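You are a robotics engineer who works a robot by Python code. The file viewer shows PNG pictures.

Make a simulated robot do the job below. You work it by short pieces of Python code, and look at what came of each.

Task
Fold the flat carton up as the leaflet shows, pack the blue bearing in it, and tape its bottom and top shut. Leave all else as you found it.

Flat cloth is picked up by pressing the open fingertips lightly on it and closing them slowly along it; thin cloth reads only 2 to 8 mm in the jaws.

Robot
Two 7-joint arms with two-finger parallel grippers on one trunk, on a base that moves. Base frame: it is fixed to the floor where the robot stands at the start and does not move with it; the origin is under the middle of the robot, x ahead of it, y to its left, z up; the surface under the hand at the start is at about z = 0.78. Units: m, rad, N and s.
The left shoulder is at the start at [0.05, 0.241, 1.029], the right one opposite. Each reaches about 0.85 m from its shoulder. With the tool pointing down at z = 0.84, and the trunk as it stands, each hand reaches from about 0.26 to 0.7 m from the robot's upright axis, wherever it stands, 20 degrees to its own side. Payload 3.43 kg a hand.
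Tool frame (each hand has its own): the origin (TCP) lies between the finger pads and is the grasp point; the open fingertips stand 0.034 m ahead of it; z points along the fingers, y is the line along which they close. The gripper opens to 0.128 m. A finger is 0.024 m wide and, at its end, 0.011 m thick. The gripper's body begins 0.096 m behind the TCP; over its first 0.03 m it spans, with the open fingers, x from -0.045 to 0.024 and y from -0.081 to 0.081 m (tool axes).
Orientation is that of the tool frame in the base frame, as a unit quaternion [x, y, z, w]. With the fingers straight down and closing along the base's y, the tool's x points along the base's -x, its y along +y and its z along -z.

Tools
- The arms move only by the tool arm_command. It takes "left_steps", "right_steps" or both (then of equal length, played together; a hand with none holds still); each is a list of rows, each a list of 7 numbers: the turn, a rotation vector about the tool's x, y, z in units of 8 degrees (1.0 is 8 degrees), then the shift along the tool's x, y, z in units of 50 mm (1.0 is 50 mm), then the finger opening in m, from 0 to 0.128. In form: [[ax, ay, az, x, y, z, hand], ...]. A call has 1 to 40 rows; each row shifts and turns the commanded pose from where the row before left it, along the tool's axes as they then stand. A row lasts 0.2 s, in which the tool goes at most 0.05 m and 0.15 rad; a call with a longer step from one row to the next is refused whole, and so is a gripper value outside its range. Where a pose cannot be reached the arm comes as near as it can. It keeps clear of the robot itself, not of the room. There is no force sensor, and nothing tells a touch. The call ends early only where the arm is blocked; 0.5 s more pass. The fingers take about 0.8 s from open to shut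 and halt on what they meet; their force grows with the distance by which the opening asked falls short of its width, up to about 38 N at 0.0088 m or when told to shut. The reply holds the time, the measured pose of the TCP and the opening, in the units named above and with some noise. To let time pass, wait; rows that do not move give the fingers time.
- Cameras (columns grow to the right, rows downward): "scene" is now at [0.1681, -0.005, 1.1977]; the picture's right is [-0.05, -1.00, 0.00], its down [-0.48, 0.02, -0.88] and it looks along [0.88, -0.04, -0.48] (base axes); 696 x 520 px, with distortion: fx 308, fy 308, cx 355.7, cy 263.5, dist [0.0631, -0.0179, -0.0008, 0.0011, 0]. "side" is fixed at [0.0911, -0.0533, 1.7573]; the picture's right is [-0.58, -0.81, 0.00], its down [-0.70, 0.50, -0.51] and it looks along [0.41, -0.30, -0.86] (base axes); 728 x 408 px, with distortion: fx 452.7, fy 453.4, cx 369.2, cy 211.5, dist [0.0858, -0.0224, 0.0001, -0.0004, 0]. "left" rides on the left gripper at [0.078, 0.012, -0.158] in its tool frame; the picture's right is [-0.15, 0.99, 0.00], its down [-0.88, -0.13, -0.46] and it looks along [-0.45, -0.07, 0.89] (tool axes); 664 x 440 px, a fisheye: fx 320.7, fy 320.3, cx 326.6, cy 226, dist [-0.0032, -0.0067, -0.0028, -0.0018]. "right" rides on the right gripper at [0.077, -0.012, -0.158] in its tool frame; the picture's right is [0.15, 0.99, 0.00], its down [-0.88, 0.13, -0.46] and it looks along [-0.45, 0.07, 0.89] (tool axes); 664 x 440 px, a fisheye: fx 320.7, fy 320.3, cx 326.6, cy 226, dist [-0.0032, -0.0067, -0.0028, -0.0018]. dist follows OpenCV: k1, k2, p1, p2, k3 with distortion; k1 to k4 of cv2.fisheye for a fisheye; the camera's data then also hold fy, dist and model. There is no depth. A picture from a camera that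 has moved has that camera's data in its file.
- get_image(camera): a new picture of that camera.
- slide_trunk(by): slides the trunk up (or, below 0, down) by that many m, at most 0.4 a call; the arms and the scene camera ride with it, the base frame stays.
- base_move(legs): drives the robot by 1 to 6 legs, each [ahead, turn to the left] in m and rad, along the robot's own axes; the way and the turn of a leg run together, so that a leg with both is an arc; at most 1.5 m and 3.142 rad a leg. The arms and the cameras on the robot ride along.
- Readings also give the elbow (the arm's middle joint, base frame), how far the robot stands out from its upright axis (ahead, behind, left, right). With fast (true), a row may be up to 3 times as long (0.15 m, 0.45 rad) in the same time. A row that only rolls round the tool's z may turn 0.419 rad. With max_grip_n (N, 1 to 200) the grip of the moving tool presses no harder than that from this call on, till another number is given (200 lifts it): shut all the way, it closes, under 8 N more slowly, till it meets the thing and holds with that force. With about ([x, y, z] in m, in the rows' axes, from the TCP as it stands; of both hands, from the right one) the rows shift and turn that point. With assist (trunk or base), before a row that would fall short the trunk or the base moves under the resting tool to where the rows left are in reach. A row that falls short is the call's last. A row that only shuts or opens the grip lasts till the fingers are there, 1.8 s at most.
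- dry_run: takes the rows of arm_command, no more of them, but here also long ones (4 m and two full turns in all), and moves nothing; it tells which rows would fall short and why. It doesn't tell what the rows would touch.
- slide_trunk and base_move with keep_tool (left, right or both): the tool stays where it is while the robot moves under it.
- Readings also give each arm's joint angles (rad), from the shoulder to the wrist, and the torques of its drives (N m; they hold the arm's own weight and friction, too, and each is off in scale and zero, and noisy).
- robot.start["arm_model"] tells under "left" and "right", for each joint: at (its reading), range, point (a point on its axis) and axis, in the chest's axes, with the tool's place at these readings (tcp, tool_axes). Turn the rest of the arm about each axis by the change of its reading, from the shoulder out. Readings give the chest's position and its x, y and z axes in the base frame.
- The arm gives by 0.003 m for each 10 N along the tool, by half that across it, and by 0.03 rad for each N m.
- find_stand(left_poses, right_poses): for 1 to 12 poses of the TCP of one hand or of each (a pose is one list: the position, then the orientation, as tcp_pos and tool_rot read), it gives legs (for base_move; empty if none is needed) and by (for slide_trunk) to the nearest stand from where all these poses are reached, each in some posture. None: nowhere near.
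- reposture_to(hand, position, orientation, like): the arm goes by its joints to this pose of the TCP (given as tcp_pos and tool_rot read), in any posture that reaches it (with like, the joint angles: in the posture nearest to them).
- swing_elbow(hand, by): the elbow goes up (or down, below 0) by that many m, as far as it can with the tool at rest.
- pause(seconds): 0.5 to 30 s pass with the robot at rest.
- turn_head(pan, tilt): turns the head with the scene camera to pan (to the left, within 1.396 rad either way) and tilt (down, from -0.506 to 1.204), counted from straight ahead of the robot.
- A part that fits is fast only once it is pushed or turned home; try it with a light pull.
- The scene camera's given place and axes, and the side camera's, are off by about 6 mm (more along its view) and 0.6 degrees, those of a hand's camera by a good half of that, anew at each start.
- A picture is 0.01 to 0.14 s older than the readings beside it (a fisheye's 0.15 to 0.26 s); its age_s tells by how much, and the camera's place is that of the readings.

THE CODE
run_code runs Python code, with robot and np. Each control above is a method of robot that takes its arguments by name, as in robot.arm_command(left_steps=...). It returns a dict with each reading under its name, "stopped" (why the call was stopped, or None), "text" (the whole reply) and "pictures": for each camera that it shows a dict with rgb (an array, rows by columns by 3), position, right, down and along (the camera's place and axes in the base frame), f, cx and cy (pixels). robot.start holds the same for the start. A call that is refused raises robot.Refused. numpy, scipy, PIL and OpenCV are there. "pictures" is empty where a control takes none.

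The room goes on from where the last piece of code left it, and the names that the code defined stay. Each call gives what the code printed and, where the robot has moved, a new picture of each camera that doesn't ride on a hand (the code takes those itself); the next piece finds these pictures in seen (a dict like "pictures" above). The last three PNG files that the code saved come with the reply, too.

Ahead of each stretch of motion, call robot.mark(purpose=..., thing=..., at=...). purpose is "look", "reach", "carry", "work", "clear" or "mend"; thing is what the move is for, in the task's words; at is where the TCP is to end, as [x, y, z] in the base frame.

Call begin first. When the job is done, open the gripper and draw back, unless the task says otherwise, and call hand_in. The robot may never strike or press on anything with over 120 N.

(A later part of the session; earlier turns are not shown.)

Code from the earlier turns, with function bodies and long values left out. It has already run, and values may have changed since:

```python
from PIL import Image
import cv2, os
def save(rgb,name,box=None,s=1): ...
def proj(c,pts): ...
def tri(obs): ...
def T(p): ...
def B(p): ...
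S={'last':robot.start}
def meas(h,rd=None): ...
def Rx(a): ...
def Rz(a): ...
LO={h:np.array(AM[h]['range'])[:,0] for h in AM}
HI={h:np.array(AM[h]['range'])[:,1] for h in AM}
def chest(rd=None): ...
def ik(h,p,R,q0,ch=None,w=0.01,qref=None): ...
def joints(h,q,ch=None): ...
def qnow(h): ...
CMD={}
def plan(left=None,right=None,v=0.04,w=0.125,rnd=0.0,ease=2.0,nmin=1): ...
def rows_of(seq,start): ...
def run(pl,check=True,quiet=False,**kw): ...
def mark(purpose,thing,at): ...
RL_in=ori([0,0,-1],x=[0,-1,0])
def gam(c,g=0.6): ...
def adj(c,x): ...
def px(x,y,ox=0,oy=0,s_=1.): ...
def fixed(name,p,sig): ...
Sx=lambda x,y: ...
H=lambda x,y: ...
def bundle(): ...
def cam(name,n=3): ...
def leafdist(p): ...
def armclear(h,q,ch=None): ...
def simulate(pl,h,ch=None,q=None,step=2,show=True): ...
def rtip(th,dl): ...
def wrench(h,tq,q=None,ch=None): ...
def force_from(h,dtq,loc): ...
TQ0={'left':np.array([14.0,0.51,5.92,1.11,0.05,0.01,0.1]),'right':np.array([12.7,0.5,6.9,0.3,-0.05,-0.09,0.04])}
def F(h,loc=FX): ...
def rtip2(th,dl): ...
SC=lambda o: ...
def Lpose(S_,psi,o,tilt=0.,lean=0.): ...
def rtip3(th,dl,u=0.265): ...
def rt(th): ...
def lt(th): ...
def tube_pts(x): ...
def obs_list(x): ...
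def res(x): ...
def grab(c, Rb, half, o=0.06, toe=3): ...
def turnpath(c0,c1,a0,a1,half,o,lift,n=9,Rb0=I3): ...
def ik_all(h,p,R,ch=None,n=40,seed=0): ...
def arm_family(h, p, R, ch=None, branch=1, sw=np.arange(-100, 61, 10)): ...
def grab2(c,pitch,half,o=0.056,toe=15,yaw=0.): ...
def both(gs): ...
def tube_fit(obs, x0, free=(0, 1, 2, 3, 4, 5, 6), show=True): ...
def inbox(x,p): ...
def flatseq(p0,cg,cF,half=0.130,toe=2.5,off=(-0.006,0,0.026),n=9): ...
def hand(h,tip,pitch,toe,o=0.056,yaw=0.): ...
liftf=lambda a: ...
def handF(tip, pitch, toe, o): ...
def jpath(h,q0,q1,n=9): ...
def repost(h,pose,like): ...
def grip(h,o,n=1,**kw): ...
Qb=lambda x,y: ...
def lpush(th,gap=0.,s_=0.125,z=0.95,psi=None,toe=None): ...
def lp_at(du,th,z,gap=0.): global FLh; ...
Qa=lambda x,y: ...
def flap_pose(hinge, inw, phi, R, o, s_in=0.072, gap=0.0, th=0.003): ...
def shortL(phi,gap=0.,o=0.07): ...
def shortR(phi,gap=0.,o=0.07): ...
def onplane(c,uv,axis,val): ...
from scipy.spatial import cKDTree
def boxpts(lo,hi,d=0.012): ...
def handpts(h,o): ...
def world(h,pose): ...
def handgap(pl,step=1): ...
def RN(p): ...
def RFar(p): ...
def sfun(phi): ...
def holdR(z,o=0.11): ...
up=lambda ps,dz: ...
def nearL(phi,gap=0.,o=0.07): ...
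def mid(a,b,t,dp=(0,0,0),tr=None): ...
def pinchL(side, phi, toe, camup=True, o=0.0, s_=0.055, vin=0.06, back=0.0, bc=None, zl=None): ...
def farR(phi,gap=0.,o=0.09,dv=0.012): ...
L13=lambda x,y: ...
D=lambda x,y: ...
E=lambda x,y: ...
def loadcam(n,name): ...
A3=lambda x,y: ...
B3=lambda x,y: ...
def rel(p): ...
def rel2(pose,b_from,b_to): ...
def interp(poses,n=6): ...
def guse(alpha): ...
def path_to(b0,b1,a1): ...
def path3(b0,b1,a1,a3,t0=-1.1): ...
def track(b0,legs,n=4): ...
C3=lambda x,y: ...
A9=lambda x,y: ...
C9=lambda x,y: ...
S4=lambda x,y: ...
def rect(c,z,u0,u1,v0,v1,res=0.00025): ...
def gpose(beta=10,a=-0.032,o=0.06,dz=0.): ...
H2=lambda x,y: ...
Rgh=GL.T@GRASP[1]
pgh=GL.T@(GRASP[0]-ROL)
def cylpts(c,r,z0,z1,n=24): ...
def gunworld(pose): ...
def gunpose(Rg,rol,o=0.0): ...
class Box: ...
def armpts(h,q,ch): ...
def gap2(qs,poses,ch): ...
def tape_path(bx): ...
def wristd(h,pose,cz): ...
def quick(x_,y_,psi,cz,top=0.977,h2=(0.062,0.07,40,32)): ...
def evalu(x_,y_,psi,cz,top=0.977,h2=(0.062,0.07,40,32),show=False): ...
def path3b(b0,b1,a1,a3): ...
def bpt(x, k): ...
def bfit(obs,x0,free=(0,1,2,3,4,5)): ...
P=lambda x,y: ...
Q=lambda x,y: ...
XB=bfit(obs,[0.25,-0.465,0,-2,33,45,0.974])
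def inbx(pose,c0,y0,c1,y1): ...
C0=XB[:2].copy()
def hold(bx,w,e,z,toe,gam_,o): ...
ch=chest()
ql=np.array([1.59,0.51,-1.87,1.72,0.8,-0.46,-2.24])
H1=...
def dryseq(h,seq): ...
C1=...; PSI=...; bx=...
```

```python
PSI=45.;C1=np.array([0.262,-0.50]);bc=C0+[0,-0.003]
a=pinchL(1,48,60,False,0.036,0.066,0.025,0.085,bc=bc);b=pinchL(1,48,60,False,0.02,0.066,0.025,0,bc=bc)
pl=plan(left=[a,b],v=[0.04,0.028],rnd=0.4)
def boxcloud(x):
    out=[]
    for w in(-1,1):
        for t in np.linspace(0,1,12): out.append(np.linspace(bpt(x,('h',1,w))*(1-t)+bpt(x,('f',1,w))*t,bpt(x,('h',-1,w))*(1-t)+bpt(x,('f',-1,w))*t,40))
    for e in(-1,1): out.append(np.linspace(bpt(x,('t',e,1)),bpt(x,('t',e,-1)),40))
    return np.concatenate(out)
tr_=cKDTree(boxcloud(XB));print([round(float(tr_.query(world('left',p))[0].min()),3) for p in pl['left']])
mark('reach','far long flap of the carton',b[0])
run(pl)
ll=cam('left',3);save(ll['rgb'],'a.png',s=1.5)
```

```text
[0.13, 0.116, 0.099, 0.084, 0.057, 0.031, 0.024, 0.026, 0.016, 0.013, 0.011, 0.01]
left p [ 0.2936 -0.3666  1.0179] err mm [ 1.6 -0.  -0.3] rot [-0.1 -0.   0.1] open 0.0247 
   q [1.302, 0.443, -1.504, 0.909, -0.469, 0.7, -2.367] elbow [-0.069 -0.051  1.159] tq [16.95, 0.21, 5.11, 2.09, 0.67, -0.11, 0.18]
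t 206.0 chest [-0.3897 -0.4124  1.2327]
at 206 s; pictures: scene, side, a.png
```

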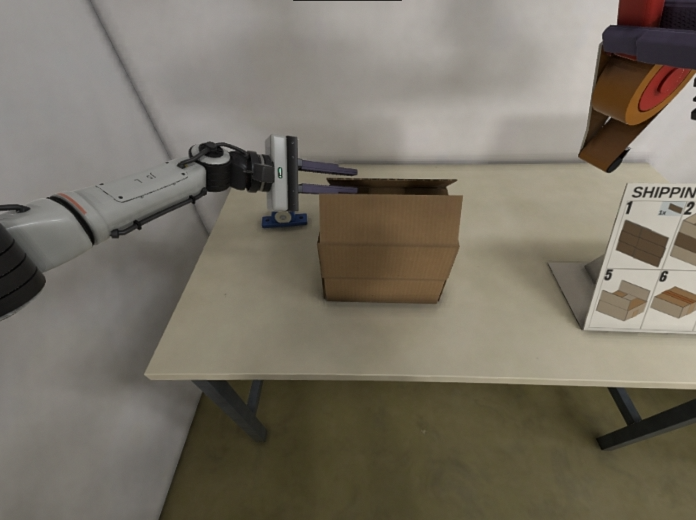

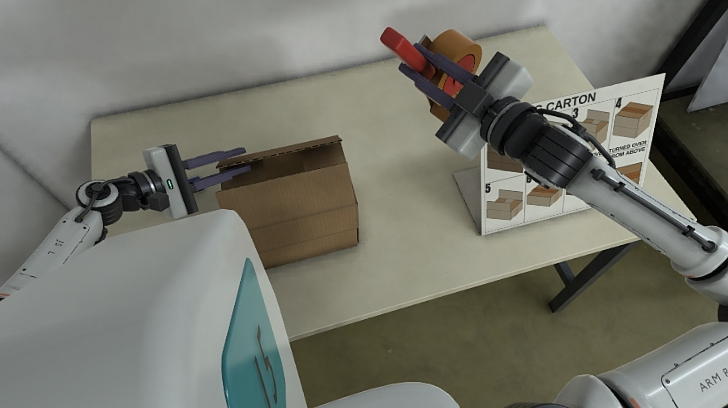

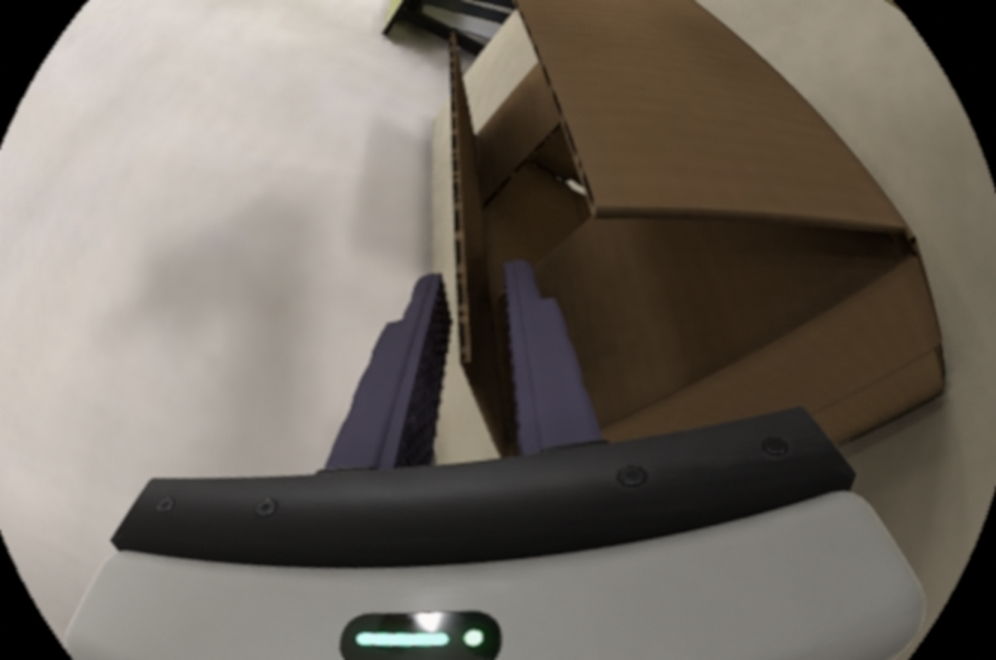

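```python
mark('carry','carton',inbx(b,C0,0,C1,PSI)[0])
grip('left',0.0,quiet=True)
b_=(b[0]+[0,0,0.0005],b[1],0.0)
pl=plan(left=[inbx(b_,C0,0,C0+(C1-C0)*t,PSI*t) for t in np.linspace(0.2,1,5)],w=0.1,v=0.03)
run(pl)
sd=cam('side',6);sc=cam('scene',6)
save(sc['rgb'],'a.png',(280,130,520,350),s=5);save(sd['rgb'],'b.png',(190,100,400,300),s=5)
```

```text
left p [ 0.2228 -0.4009  1.0181] err mm [-0.2  0.8 -0.6] rot [ 0.1  0.2 -0.1] open 0.0025 
   q [1.695, 0.361, -2.154, 1.796, 0.024, -0.913, -2.04] elbow [-0.053 -0.071  1.254] tq [14.06, 0.83, 6.27, 0.47, -0.87, -0.46, 0.17]
t 209.1 chest [-0.3887 -0.411   1.2297]
at 209 s; pictures: scene, side, a.png, b.png
```

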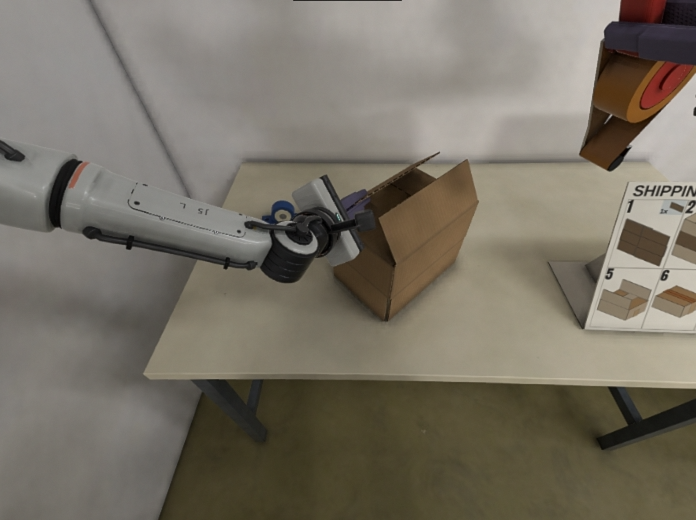

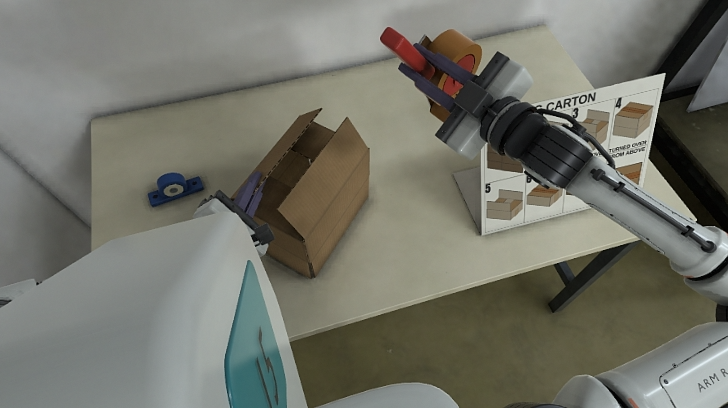

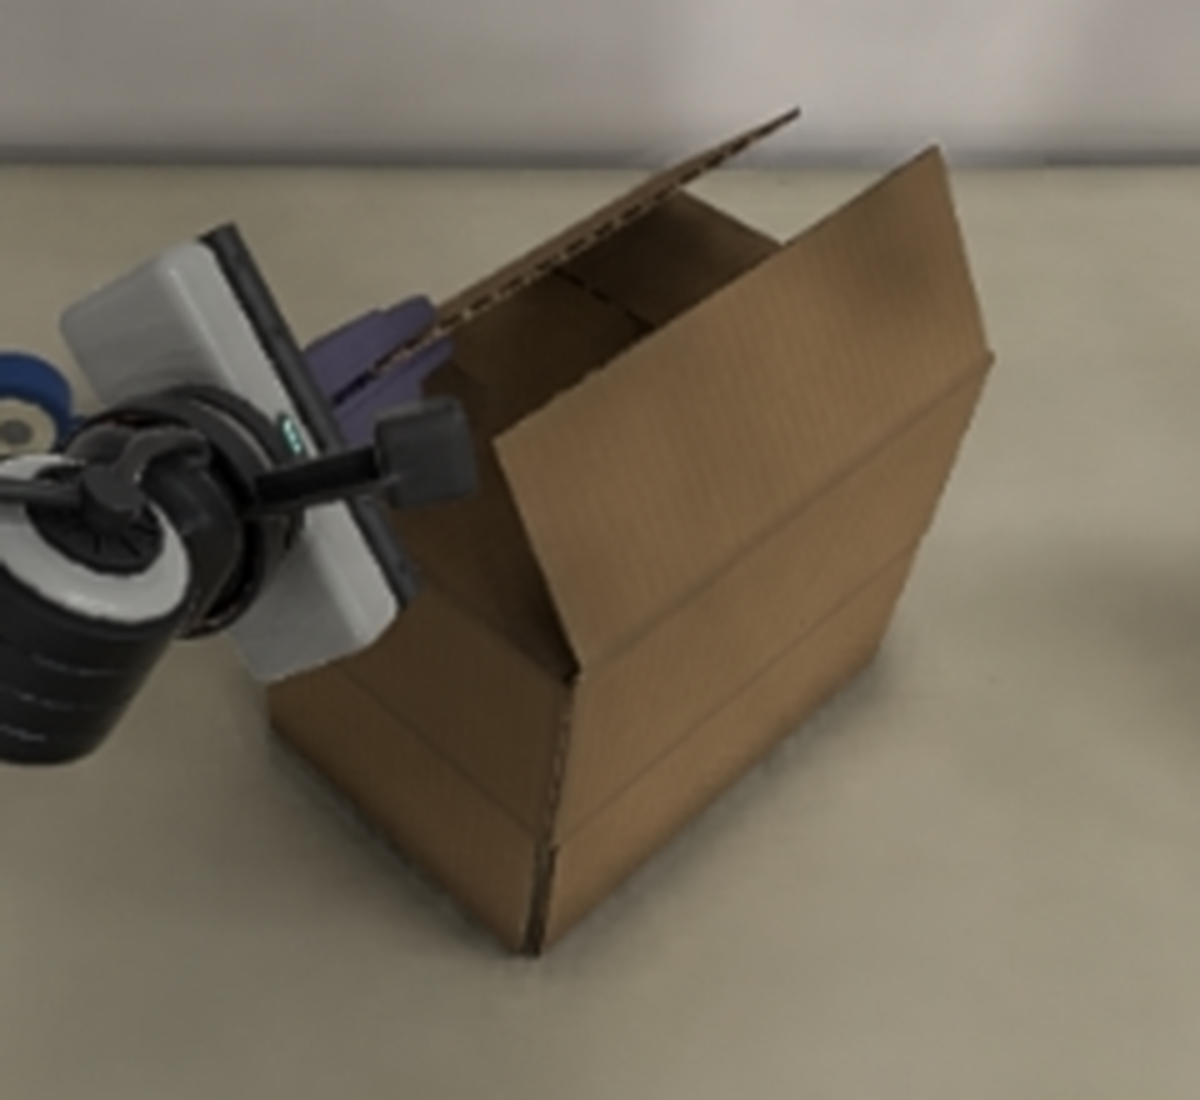

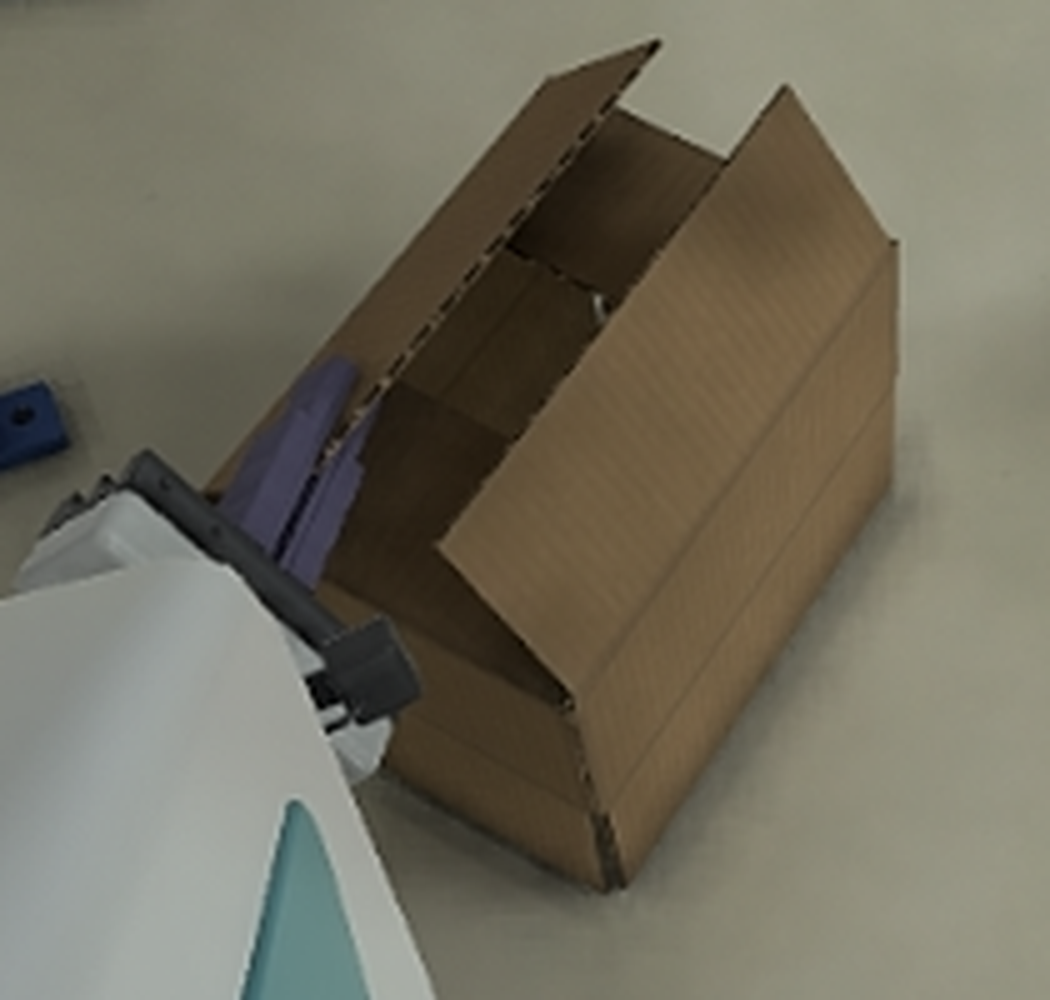

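```python
obs=[(sc,('f',1,-1),P(494,439)),(sc,('f',-1,-1),P(937,145)),(sc,('f',-1,1),P(800,110)),(sc,('t',1,-1),P(575,680)),(sc,('t',-1,-1),P(993,358)),(sc,('b',1,-1),P(543,953)),(sc,('b',-1,-1),P(876,655)),
(sd,('f',1,-1),Q(437,546)),(sd,('f',-1,-1),Q(787,84)),(sd,('f',-1,1),Q(660,40)),(sd,('t',-1,-1),Q(898,243)),(sd,('t',1,-1),Q(573,708)),(sd,('b',-1,-1),Q(892,485)),(sd,('b',1,-1),Q(626,886)),(sd,('h',-1,1),Q(546,79))]
XB=bfit(obs,[C1[0],C1[1],45,-2,33,48,0.974])
```

```text
box [ 0.2646 -0.4995 44.6438 -2.7218 33.0783 47.9273  0.974 ] res [ 0.6 -0.7 -0.5  0.8 -0.6  0.3  0.4 -0.1  0.  -0.4 -0.1  0.7 -0.8  1.9  0.4 -1.1 -0.1  1.1 -0.  -0.1 -0.1 -0.  -0.5 -0.4 -0.1  0.4  0.3 -0.   0.6 -0.2]
at 209 s; pictures: none, as the robot has not moved
```

```python
bx=Box(XB[0],XB[1],XB[2],0.977)
c_=CMD['left'];o1=(c_[0]-0.004*c_[1][:,2],c_[1],0.03);o2=(c_[0]-0.085*c_[1][:,2],c_[1],0.04)
s1=hold(bx,-0.008,0.135,0.085,55,0,0.10);s2=hold(bx,-0.008,0.092,0.066,55,0,0.10)
gh=bx.gun(-0.185,0.03,82)
c2=CMD['right'];gm=mid(c2,gh,0.55,(0.01,0,0.03))
pl=plan(left=[o1,o2,s1,s2],right=[c2,mid(c2,gm,0.3),gm,gh],v=[0.03,0.03,0.04,0.035],w=0.11,rnd=0.3)
tr_=cKDTree(boxcloud(XB));print([round(float(tr_.query(world('left',p))[0].min()),3) for p in pl['left']])
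print([round(float(tr_.query(np.concatenate([gunworld(p),world('right',p)]))[0].min()),3) for p in pl['right']])
print([round(float(min(leafdist(p) for p in np.concatenate([gunworld(k),world('right',k)])[::3])),2) for k in pl['right'][::2]])
mark('reach','long flaps of the carton',s2[0])
run(pl)
sd=cam('side',8);sc=cam('scene',8);ll=cam('left',8)
save(sc['rgb'],'a.png',(280,20,560,350),s=4);save(sd['rgb'],'b.png',(190,30,450,300),s=4);save(ll['rgb'],'c.png',s=2)
```

```text
[0.006, 0.014, 0.016, 0.025, 0.032, 0.026, 0.017, 0.006, 0.005, 0.006, 0.011, 0.02, 0.017, 0.014, 0.011, 0.011]
[0.172, 0.165, 0.15, 0.137, 0.125, 0.115, 0.105, 0.095, 0.086, 0.079, 0.072, 0.065, 0.057, 0.052, 0.048, 0.047]
[0.11, 0.11, 0.12, 0.13, 0.15, 0.17, 0.16, 0.11]
left p [ 0.18   -0.4247  1.0732] err mm [0.4 0.  0.9] rot [-0.1 -0.1  0. ] open 0.1002 
   q [1.904, 0.492, -2.063, 1.82, 0.885, -0.421, -2.04] elbow [-0.078 -0.034  1.315] tq [13.59, 0.58, 5.97, -0.56, -0.29, 0.43, 0.13]
right p [ 0.3892 -0.6469  1.2059] err mm [-0.5 -1.1  0.5] rot [-0.4  0.  -0.1] open 0.0214 
   q [1.398, 0.653, -1.058, 0.826, 2.243, -0.735, -1.196] elbow [-0.078 -0.822  1.198] tq [18.78, 0.16, 7.54, 2.81, 1.17, 1.1, -0.16]
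t 213.1 chest [-0.39   -0.4123  1.2321]
at 213 s; pictures: scene, side, a.png, b.png, c.png
```

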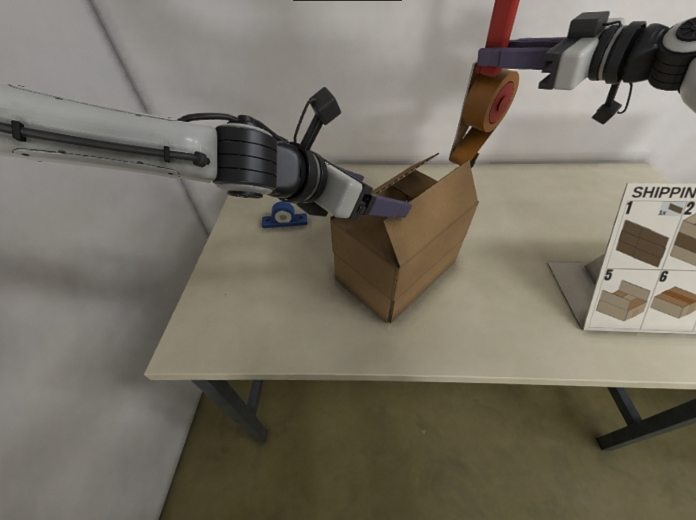

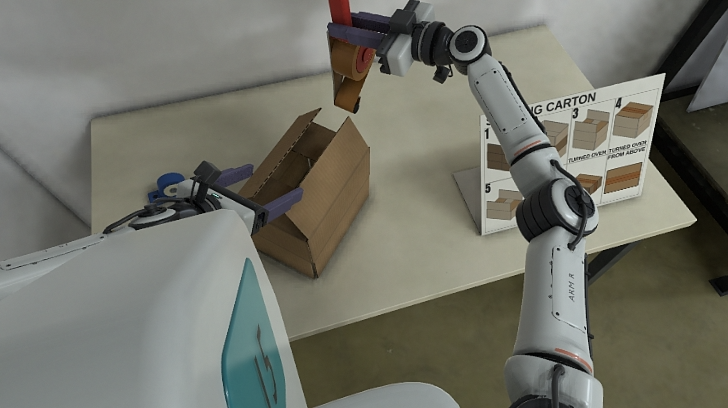

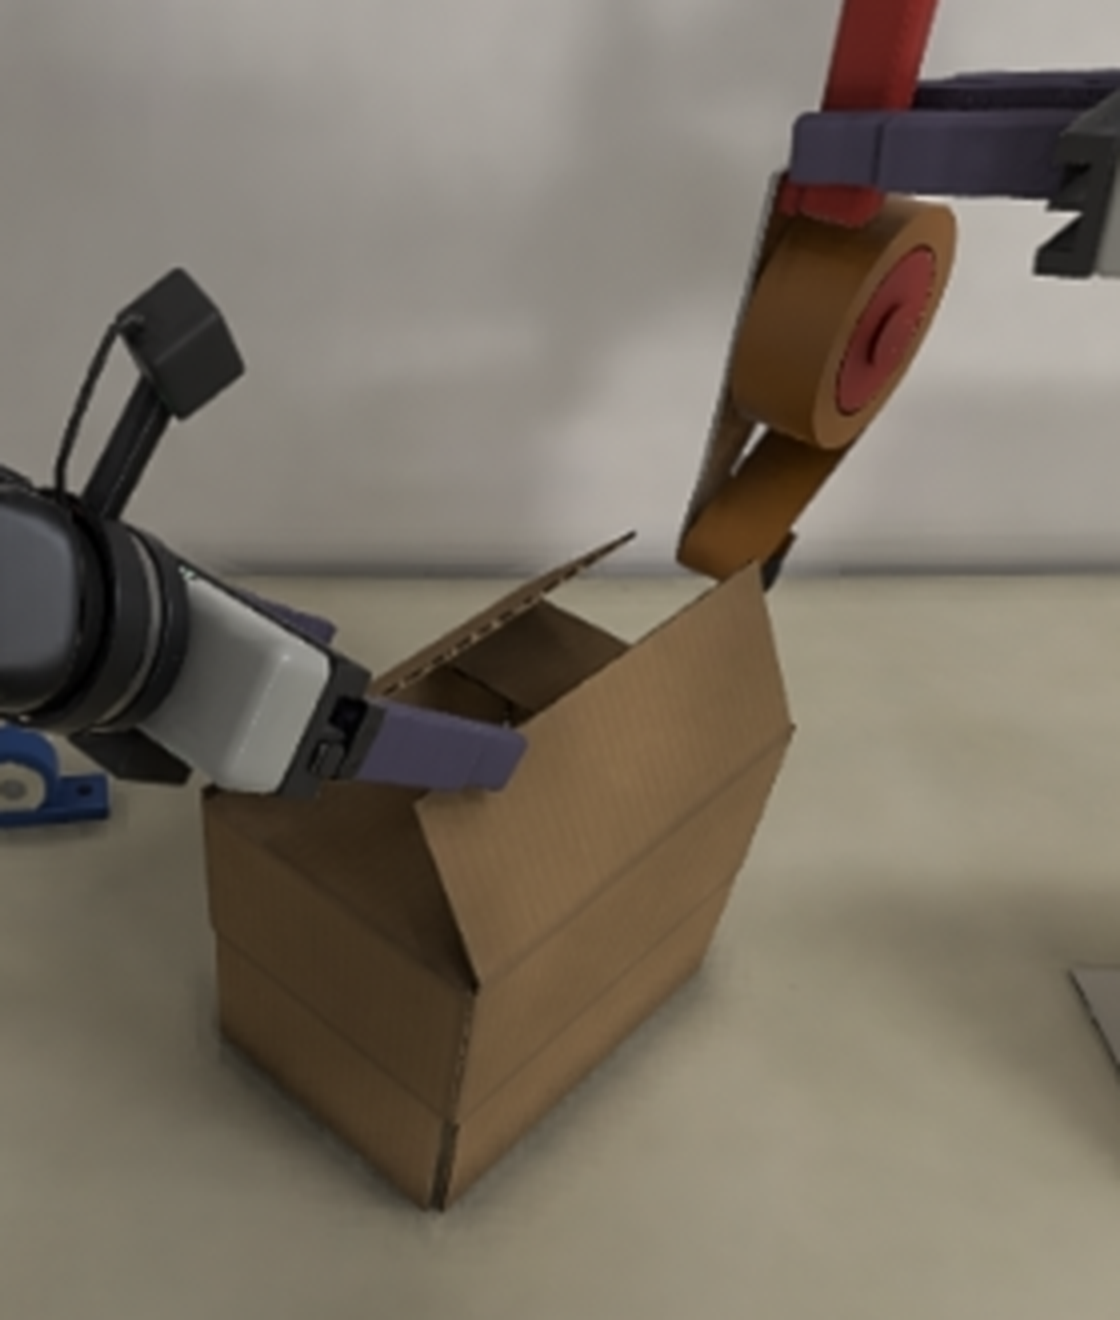

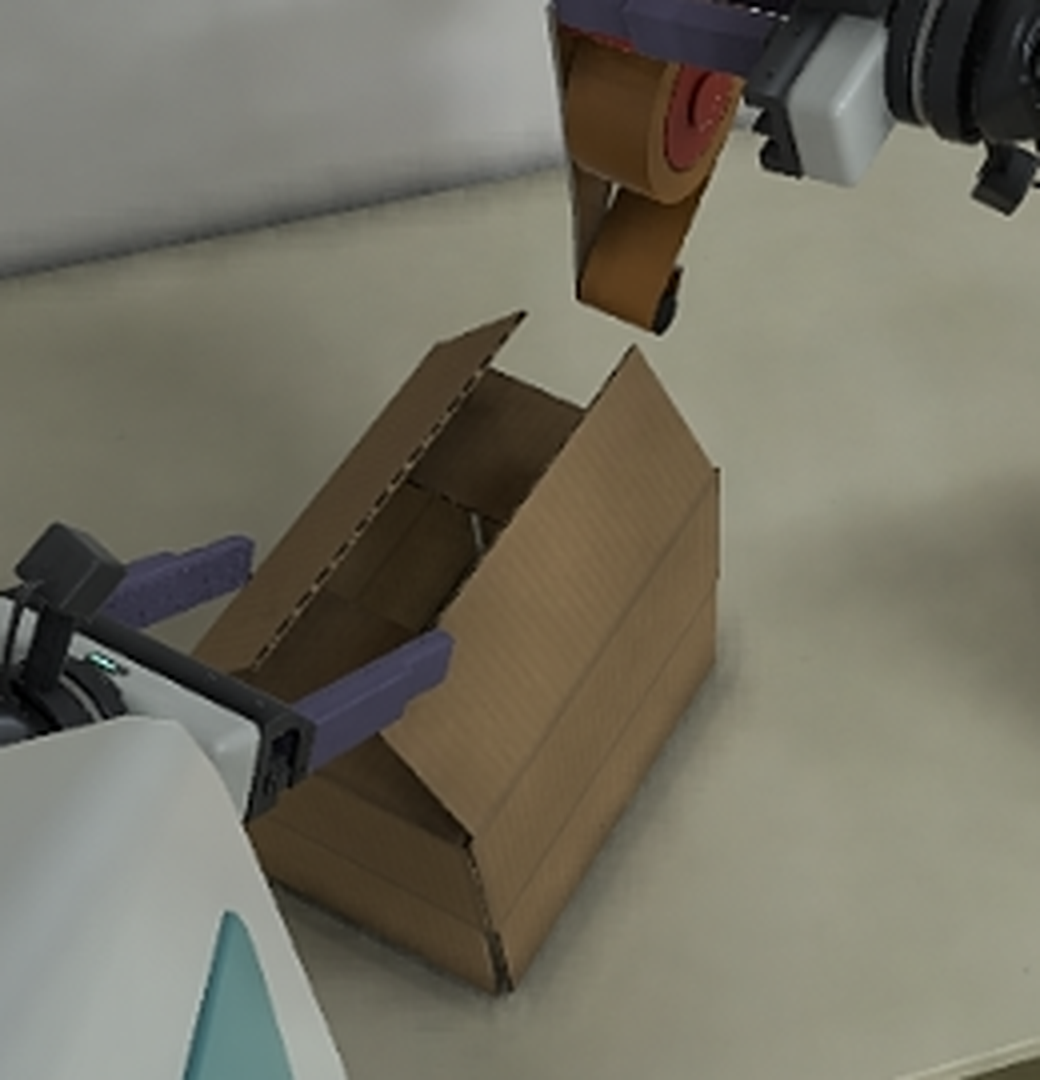

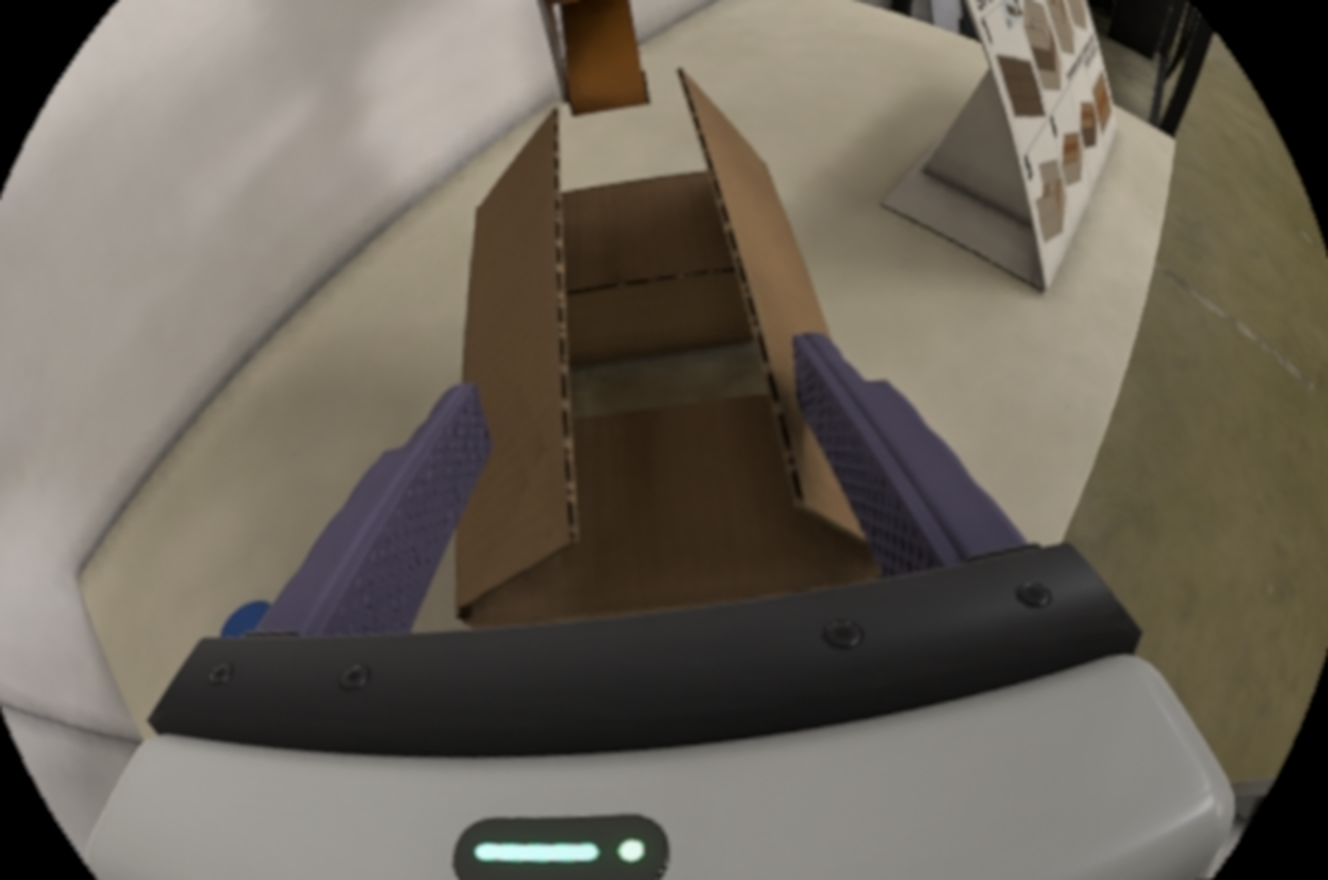

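```python
P=lambda x,y:px(x,y,280,20,4);Q=lambda x,y:px(x,y,190,30,4)
obs=[(sc,('f',1,-1),P(415,800)),(sc,('f',-1,-1),P(756,560)),(sc,('f',-1,1),P(635,533)),(sc,('t',1,-1),P(474,993)),(sc,('t',-1,-1),P(795,730)),(sc,('b',1,-1),P(444,1208)),(sc,('b',-1,-1),P(700,968)),(sc,('t',1,1),P(203,793)),
(sd,('f',-1,-1),Q(635,344)),(sd,('f',-1,1),Q(526,312)),(sd,('t',-1,-1),Q(720,470)),(sd,('t',1,-1),Q(470,843)),(sd,('b',-1,-1),Q(715,665)),(sd,('b',1,-1),Q(513,990)),(sd,('h',-1,1),Q(436,344)),
(ll,('f',-1,-1),H2(680,68)),(ll,('f',-1,1),H2(556,108)),(ll,('f',1,-1),H2(800,504)),(ll,('f',1,1),H2(574,541)),(ll,('t',1,1),H2(460,616)),(ll,('h',-1,1),H2(477,209)),(ll,('h',-1,-1),H2(766,163))]
XB=bfit(obs,XB)
def gunpts(pts,pose=None):
    p,R=pose[:2] if pose else meas('right');Rg=R@Rgh.T;return (np.array(pts)-pgh)@Rg.T+p
def overlay(c,pts,box,s,g=0.8,col=(0,255,255)):
    im=Image.fromarray(((c['rgb']/255)**g*255).astype(np.uint8)).crop(box);im=np.array(im.resize((int(im.width*s),int(im.height*s)),Image.LANCZOS))
    if len(pts):
        for uv in proj(c,np.array([B(p) for p in pts])): cv2.circle(im,(int(round((uv[0]-box[0]+.5)*s)),int(round((uv[1]-box[1]+.5)*s))),1,col,-1)
    return im
aa=np.linspace(0,2*np.pi,14,endpoint=False);ROLL=np.concatenate([np.c_[0.012*np.cos(aa),0.012*np.sin(aa),np.full(14,z)] for z in(-0.026,0.026)]+[[[-0.011,0.0235,0.025]]])
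rp=gunpts(ROLL)
ims=[overlay(sc,rp,(435,130,495,180),10),overlay(sd,rp,(320,75,380,125),10),overlay(ll,rp,(272,15,332,65),10)]
save(np.concatenate(ims,1),'a.png')
```

```text
box [ 0.2604 -0.502  46.1941 -2.2693 30.3297 48.8083  0.974 ] res [ 1.3  0.6  0.1  1.   0.3  1.7  1.1  0.7  0.4 -0.3  0.7  1.7  0.   1.6  0.1 -0.7  0.8  1.8  0.7  1.4  0.4  0.6  0.8  1.5  0.4  0.7  0.7  0.5  0.1  1.1 -0.1
  2.8 -0.1  3.8 -0.3 -0.9 -1.2 -2.1 -3.6  0.3 -1.5  1.8 -2.   3.4]
at 213 s; pictures: a.png
```

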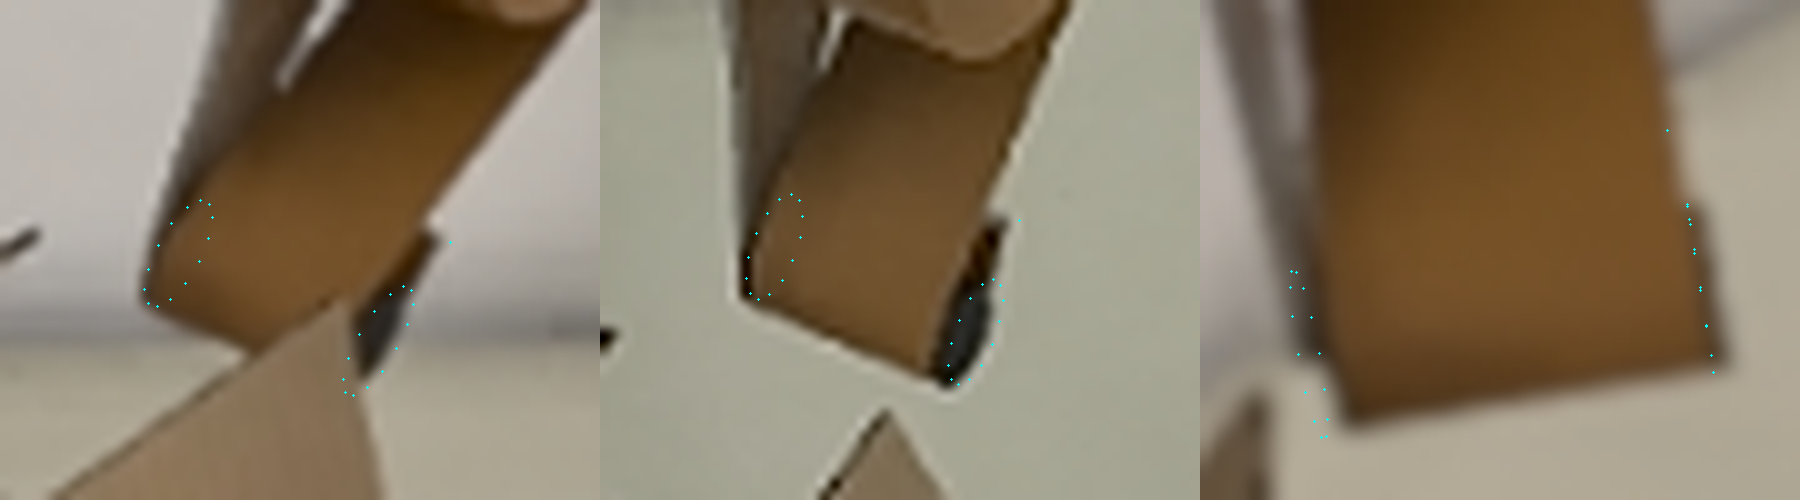

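```python
bx=Box(XB[0],XB[1],XB[2],0.9755)
TQ0['left']=np.array(S['last']['left_joint torques'])
seq=[hold(bx,-0.009,0.087,0.05,55,0,0.098),hold(bx,-0.005,0.085,0.028,55,0,0.078),hold(bx,0,0.085,0.008,55,0,0.062),hold(bx,0,0.085,-0.004,55,0,0.06)]
g0=CMD['right'];g1=bx.gun(-0.162,-0.052,86)
pl=plan(left=seq,right=[mid(g0,bx.gun(-0.172,-0.052,86),t) for t in(0.25,0.55,0.85)]+[g1],v=[0.022,0.022,0.022,0.012],ease=1.5)
print(len(pl['left']));simulate(pl,'right',step=4)
mark('work','long flaps of the carton',seq[-1][0])
run(pl);print(F('left',(-0.012,0,0.034)))
TQ0['right']=np.array(S['last']['right_joint torques'])
sd=cam('side',8);sc=cam('scene',8);ll=cam('left',8)
save(sc['rgb'],'a.png',(280,60,560,350),s=4);save(sd['rgb'],'b.png',(190,60,450,300),s=4);save(ll['rgb'],'c.png',s=2)
```

```text
6
0 [ 1.38  0.64 -1.04  0.8   2.26 -0.74 -1.23] 0.0 0.0 leaf 0.206 elbow [-0.076 -0.818  1.192]
4 [ 1.24  0.6  -0.97  0.75  2.33 -0.76 -1.36] 0.0 0.0 leaf 0.144 elbow [-0.079 -0.81   1.157]
5 [ 1.23  0.61 -0.97  0.78  2.34 -0.75 -1.35] 0.0 0.0 leaf 0.142 elbow [-0.081 -0.812  1.153]
left p [ 0.1861 -0.4297  1.008 ] err mm [ 2.1 -1.1  7.2] rot [-0.6 -0.7 -0.2] open 0.0604 
   q [1.665, 0.48, -1.986, 1.761, 0.595, -0.469, -1.925] elbow [-0.063 -0.04   1.251] tq [8.81, -0.33, 1.62, 0.93, 0.46, -0.44, 0.09]
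right p [ 0.3818 -0.6378  1.1223] err mm [-1.   0.6  1.4] rot [-0.2  0.   0.1] open 0.0214 
   q [1.225, 0.614, -0.972, 0.784, 2.328, -0.745, -1.347] elbow [-0.082 -0.813  1.155] tq [18.55, 1.74, 7.14, 3.64, 1.31, 0.71, -0.08]
t 215.4 chest [-0.3912 -0.4112  1.2322]
[-2.0632  0.1113 -8.0945]
at 215 s; pictures: scene, side, a.png, b.png, c.png
```

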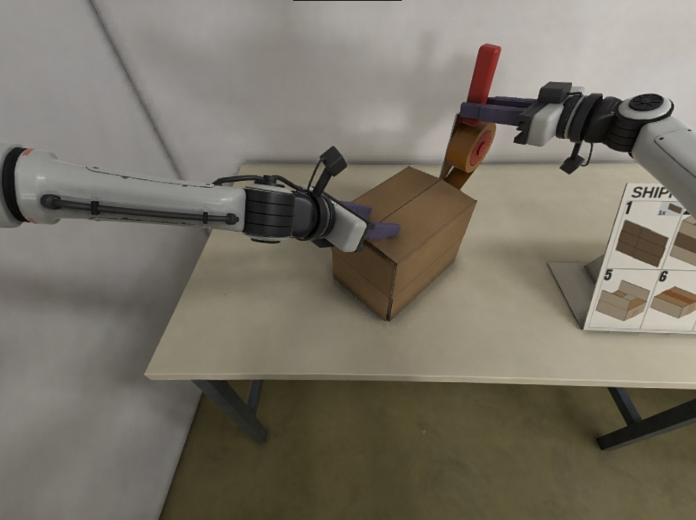

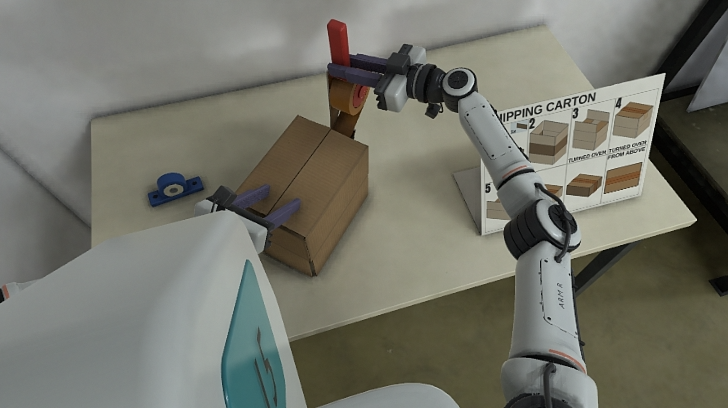

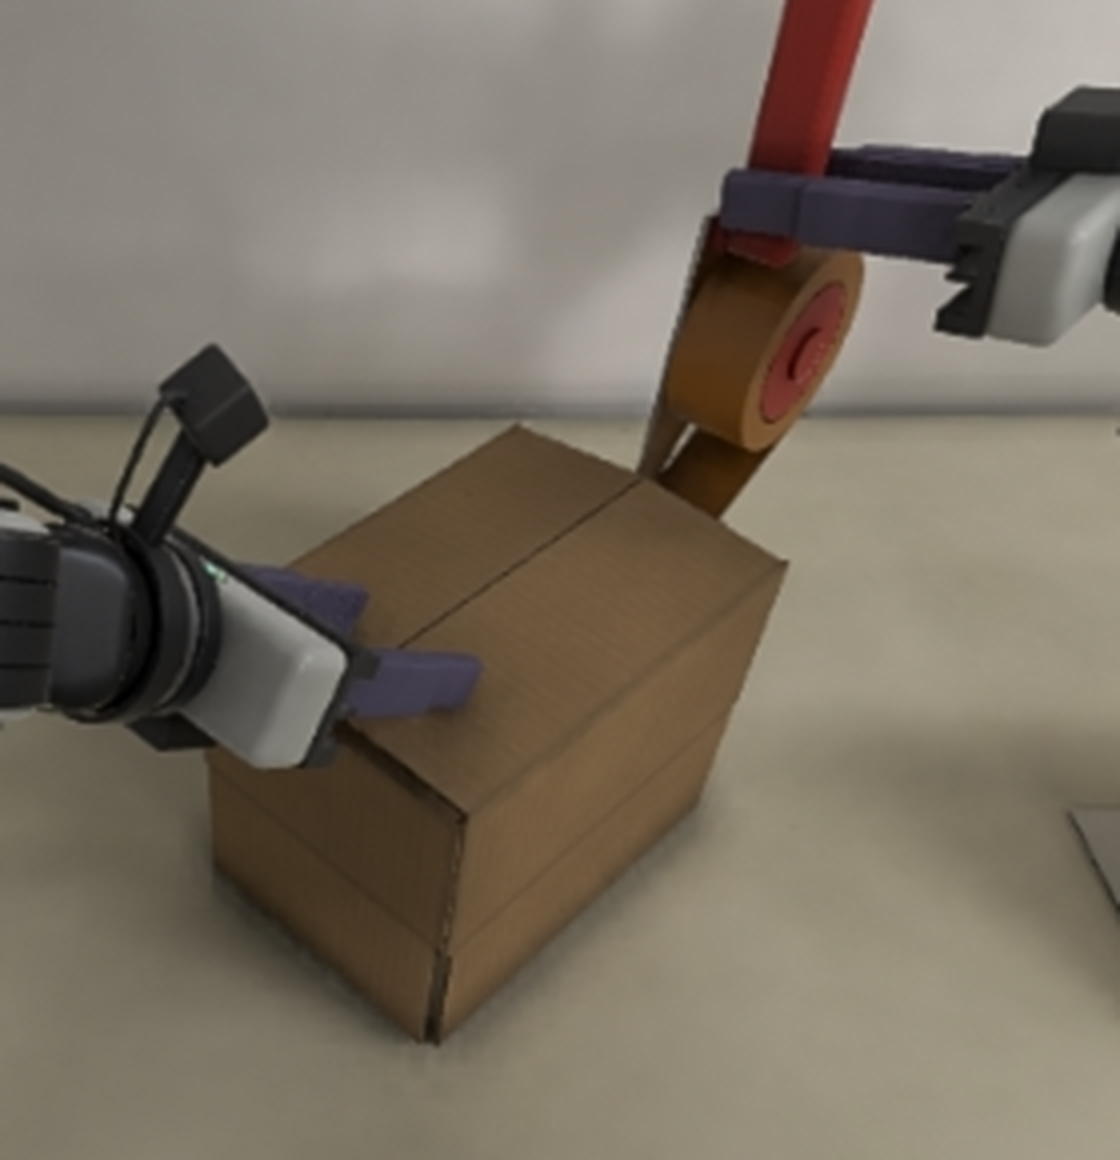

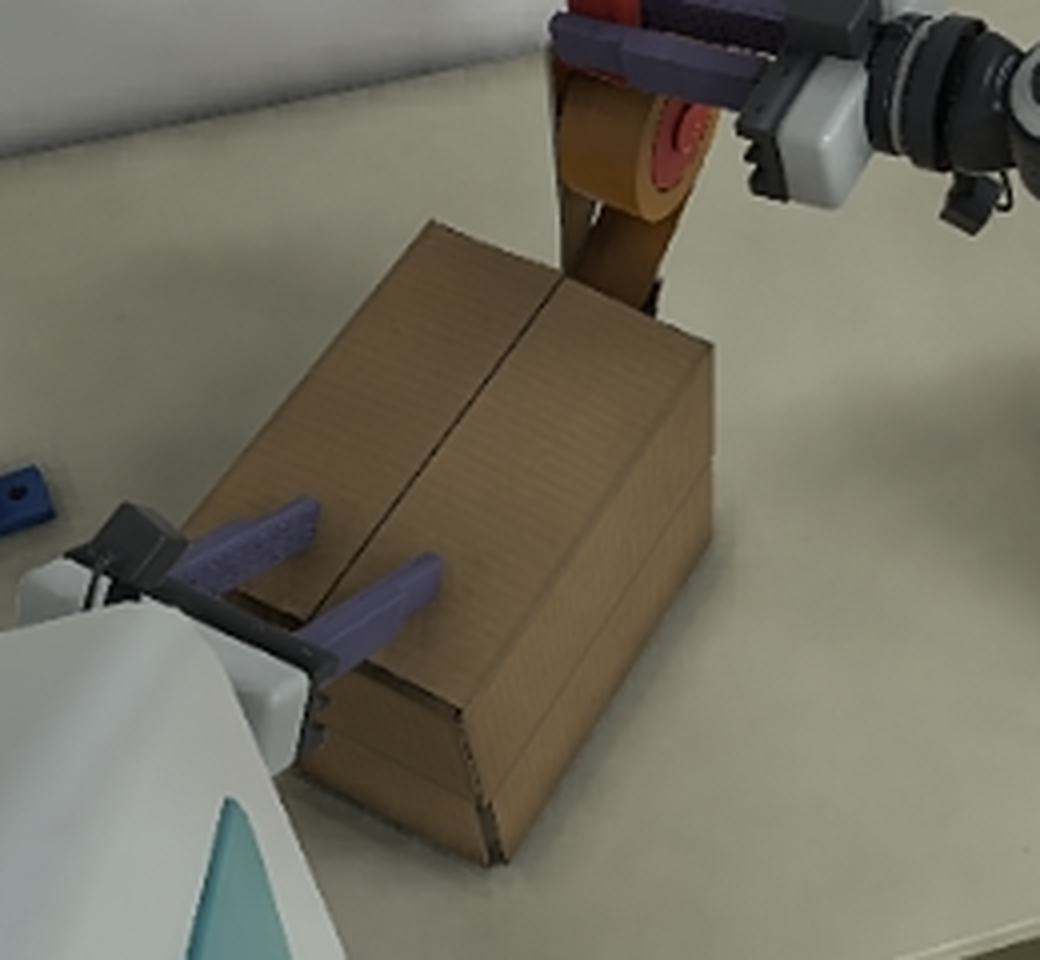

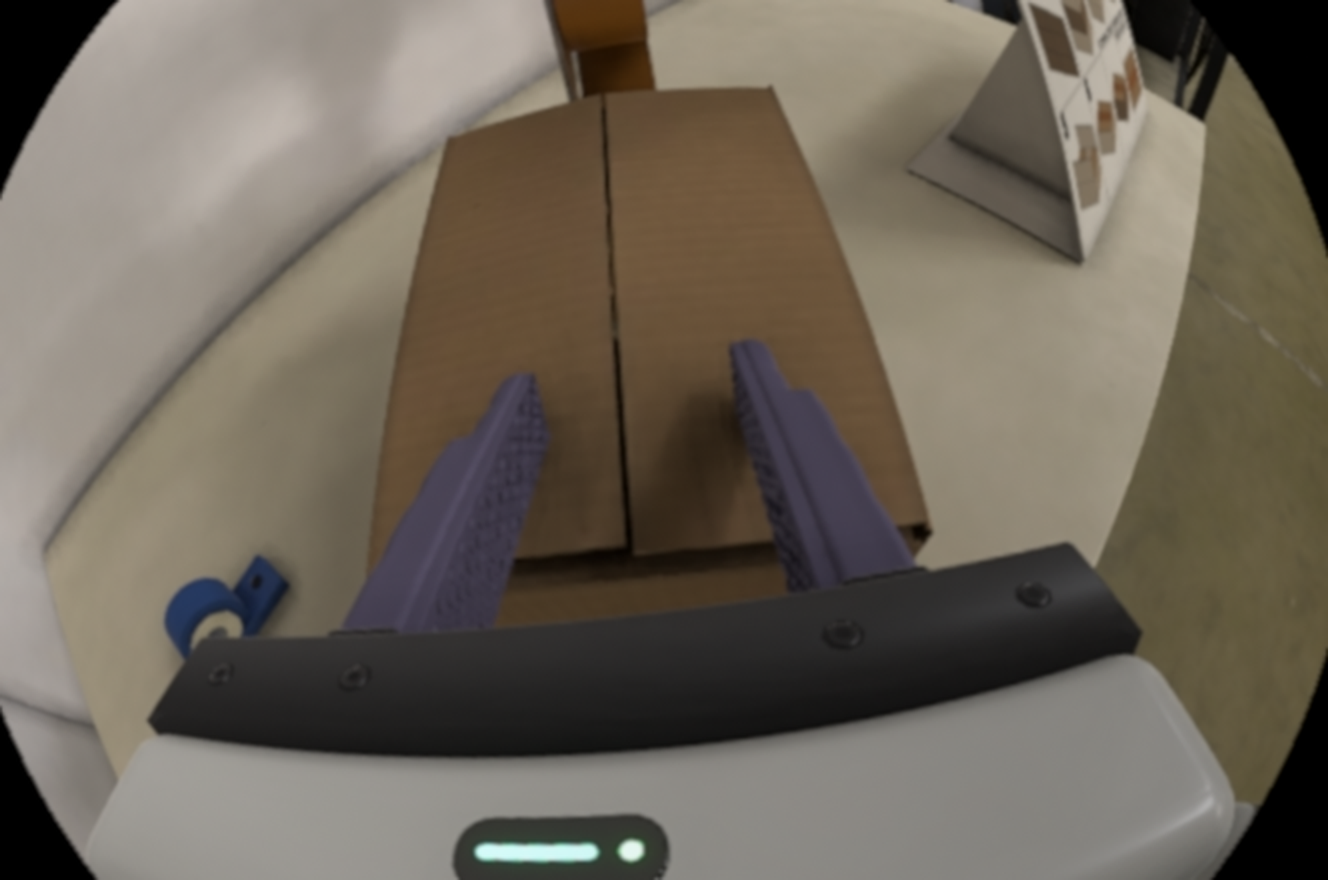

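```python
P=lambda x,y:px(x,y,280,60,4);Q=lambda x,y:px(x,y,190,60,4)
obs=[(sc,('t',1,-1),P(464,820)),(sc,('t',-1,-1),P(789,563)),(sc,('t',-1,1),P(519,424)),(sc,('b',1,-1),P(438,1044)),(sc,('b',-1,-1),P(699,803)),(sc,('f',-1,1),P(637,477)),(sc,('f',-1,-1),P(641,478)),
(sd,('t',-1,-1),Q(714,345)),(sd,('t',1,-1),Q(461,714)),(sd,('b',-1,-1),Q(713,540)),(sd,('b',1,-1),Q(507,861)),(sd,('t',-1,1),Q(433,220)),(sd,('f',-1,1),Q(561,274)),(sd,('f',-1,-1),Q(566,276)),(sd,('f',1,1),Q(306,617)),
(ll,('f',-1,-1),H2(606,96)),(ll,('f',-1,1),H2(601,97)),(ll,('f',1,-1),H2(632,553)),(ll,('f',1,1),H2(625,547)),(ll,('t',1,-1),H2(931,530)),(ll,('h',-1,1),H2(448,138)),(ll,('t',-1,-1),H2(773,86))]
XB=bfit(obs,[XB[0],XB[1],XB[2],-2,88,88,0.974])
XB2=bfit(obs,XB,free=range(7))
bx=Box(XB[0],XB[1],XB[2],0.9755)
inb=lambda p:bx.R.T@(np.array(p)-bx.c)
print('seam far end',inb(T(tri([(sc,*P(639,477)),(sd,*Q(563,275)),(ll,*H2(603,96))])[0])),'near end',inb(T(tri([(sd,*Q(309,619)),(ll,*H2(628,550))])[0])))
print('left tip',inb(meas('left')[0]+meas('left')[1]@[-0.012,0,0.034]),'roller',inb(gunpts([[0,0,0]])[0]))
```

```text
box [ 0.2649 -0.4986 45.7655 -0.6382 84.7108 86.1952  0.974 ] res [ 1.7  1.   0.5 -0.  -0.2  0.6  0.8  0.  -0.8  1.3  0.6  0.6  1.7  1.1  0.7  0.2  0.9  1.2 -0.2  0.5  0.4  0.6 -0.1  0.5  0.2  0.7  1.   1.3 -0.1  0.3  0.7
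  0.1 -2.5  1.4  1.9 -3.6 -5.2 -1.4 -2.   2.4 -1.4  1.3 -1.4  1.2]
box [ 0.2637 -0.4977 45.6671 -0.7575 86.0872 87.2758  0.9772] res [ 1.2  0.3  0.7 -0.9 -0.1 -0.3  0.4 -0.3 -0.7  0.9  0.6  0.3  1.5  1.   0.5 -0.1  0.2  1.1 -0.4  0.4 -0.2  0.6 -0.4 -0.1  0.1  0.7  0.7  1.5 -0.6  0.4  0.8
 -0.1 -2.3  0.7  1.5 -1.6 -5.4 -0.3  0.   3.2 -2.2 -0.5 -0.8 -0.5]
seam far end [ 0.0003 -0.1221  0.0089] near end [-0.0015  0.1265  0.01  ]
left tip [-0.0055  0.0831  0.0035] roller [-0.005  -0.1604 -0.0507]
at 215 s; pictures: none, as the robot has not moved
```

```python
bx=Box(0.2645,-0.4982,45.7,0.978)
def corner(sgn,th,r): return (sgn*(0.128+r*np.cos(np.deg2rad(th))),-0.002+r*np.sin(np.deg2rad(th)))
seq=[bx.gun(-0.148,-0.056,86),bx.gun(-0.135,-0.056,86),bx.gun(-0.135,-0.052,86),bx.gun(-0.135,-0.004,82),bx.gun(*corner(-1,45,0.0075),77),bx.gun(-0.127,0.006,73),bx.gun(-0.06,0.006,63)]
l1=up(CMD['left'],-0.005)
pl=plan(right=seq,left=[l1],v=[0.012,0.007,0.004,0.012,0.005,0.005,0.015],w=0.05,ease=1.0)
print(len(pl['right']));print(handgap(pl,4))
mark('work','tape on the bottom seam',seq[-1][0])
run(pl);print('F right',F('right',Rgh.T@(-pgh)),'F left',F('left',(-0.012,0,0.034)))
inb=lambda p:bx.R.T@(np.array(p)-bx.c);print('roller',inb(gunpts([[0,0,0]])[0]))
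sd=cam('side',8);sc=cam('scene',8);ll=cam('left',8)
save(sc['rgb'],'a.png',(330,80,530,280),s=5);save(sd['rgb'],'b.png',(230,60,430,260),s=5);save(ll['rgb'],'c.png',s=2)
```

```text
24
[0.215 0.205 0.224 0.209 0.185 0.126]
left p [ 0.1845 -0.4288  1.0031] err mm [ 0.5 -0.1  7.3] rot [-0.4 -0.6 -0.1] open 0.0601 
   q [1.655, 0.478, -1.986, 1.756, 0.586, -0.471, -1.922] elbow [-0.063 -0.038  1.247] tq [9.74, -0.13, 2.5, 0.79, 0.32, -0.18, 0.06]
right p [ 0.2555 -0.5092  1.1768] err mm [-0.8  0.2  3. ] rot [-0.1 -0.4 -0. ] open 0.0214 
   q [2.103, 0.745, -2.368, 1.777, 2.222, 0.321, -0.775] elbow [-0.12  -0.848  1.339] tq [10.44, -2.38, 5.55, -2.61, -0.02, 0.4, 0.06]
t 221.2 chest [-0.3905 -0.4107  1.2306]
F right [ 35.4994  14.3163 -25.5284] F left [-2.2056  0.3336 -6.2151]
roller [ 0.0002 -0.0604  0.0094]
at 221 s; pictures: scene, side, a.png, b.png, c.png
```

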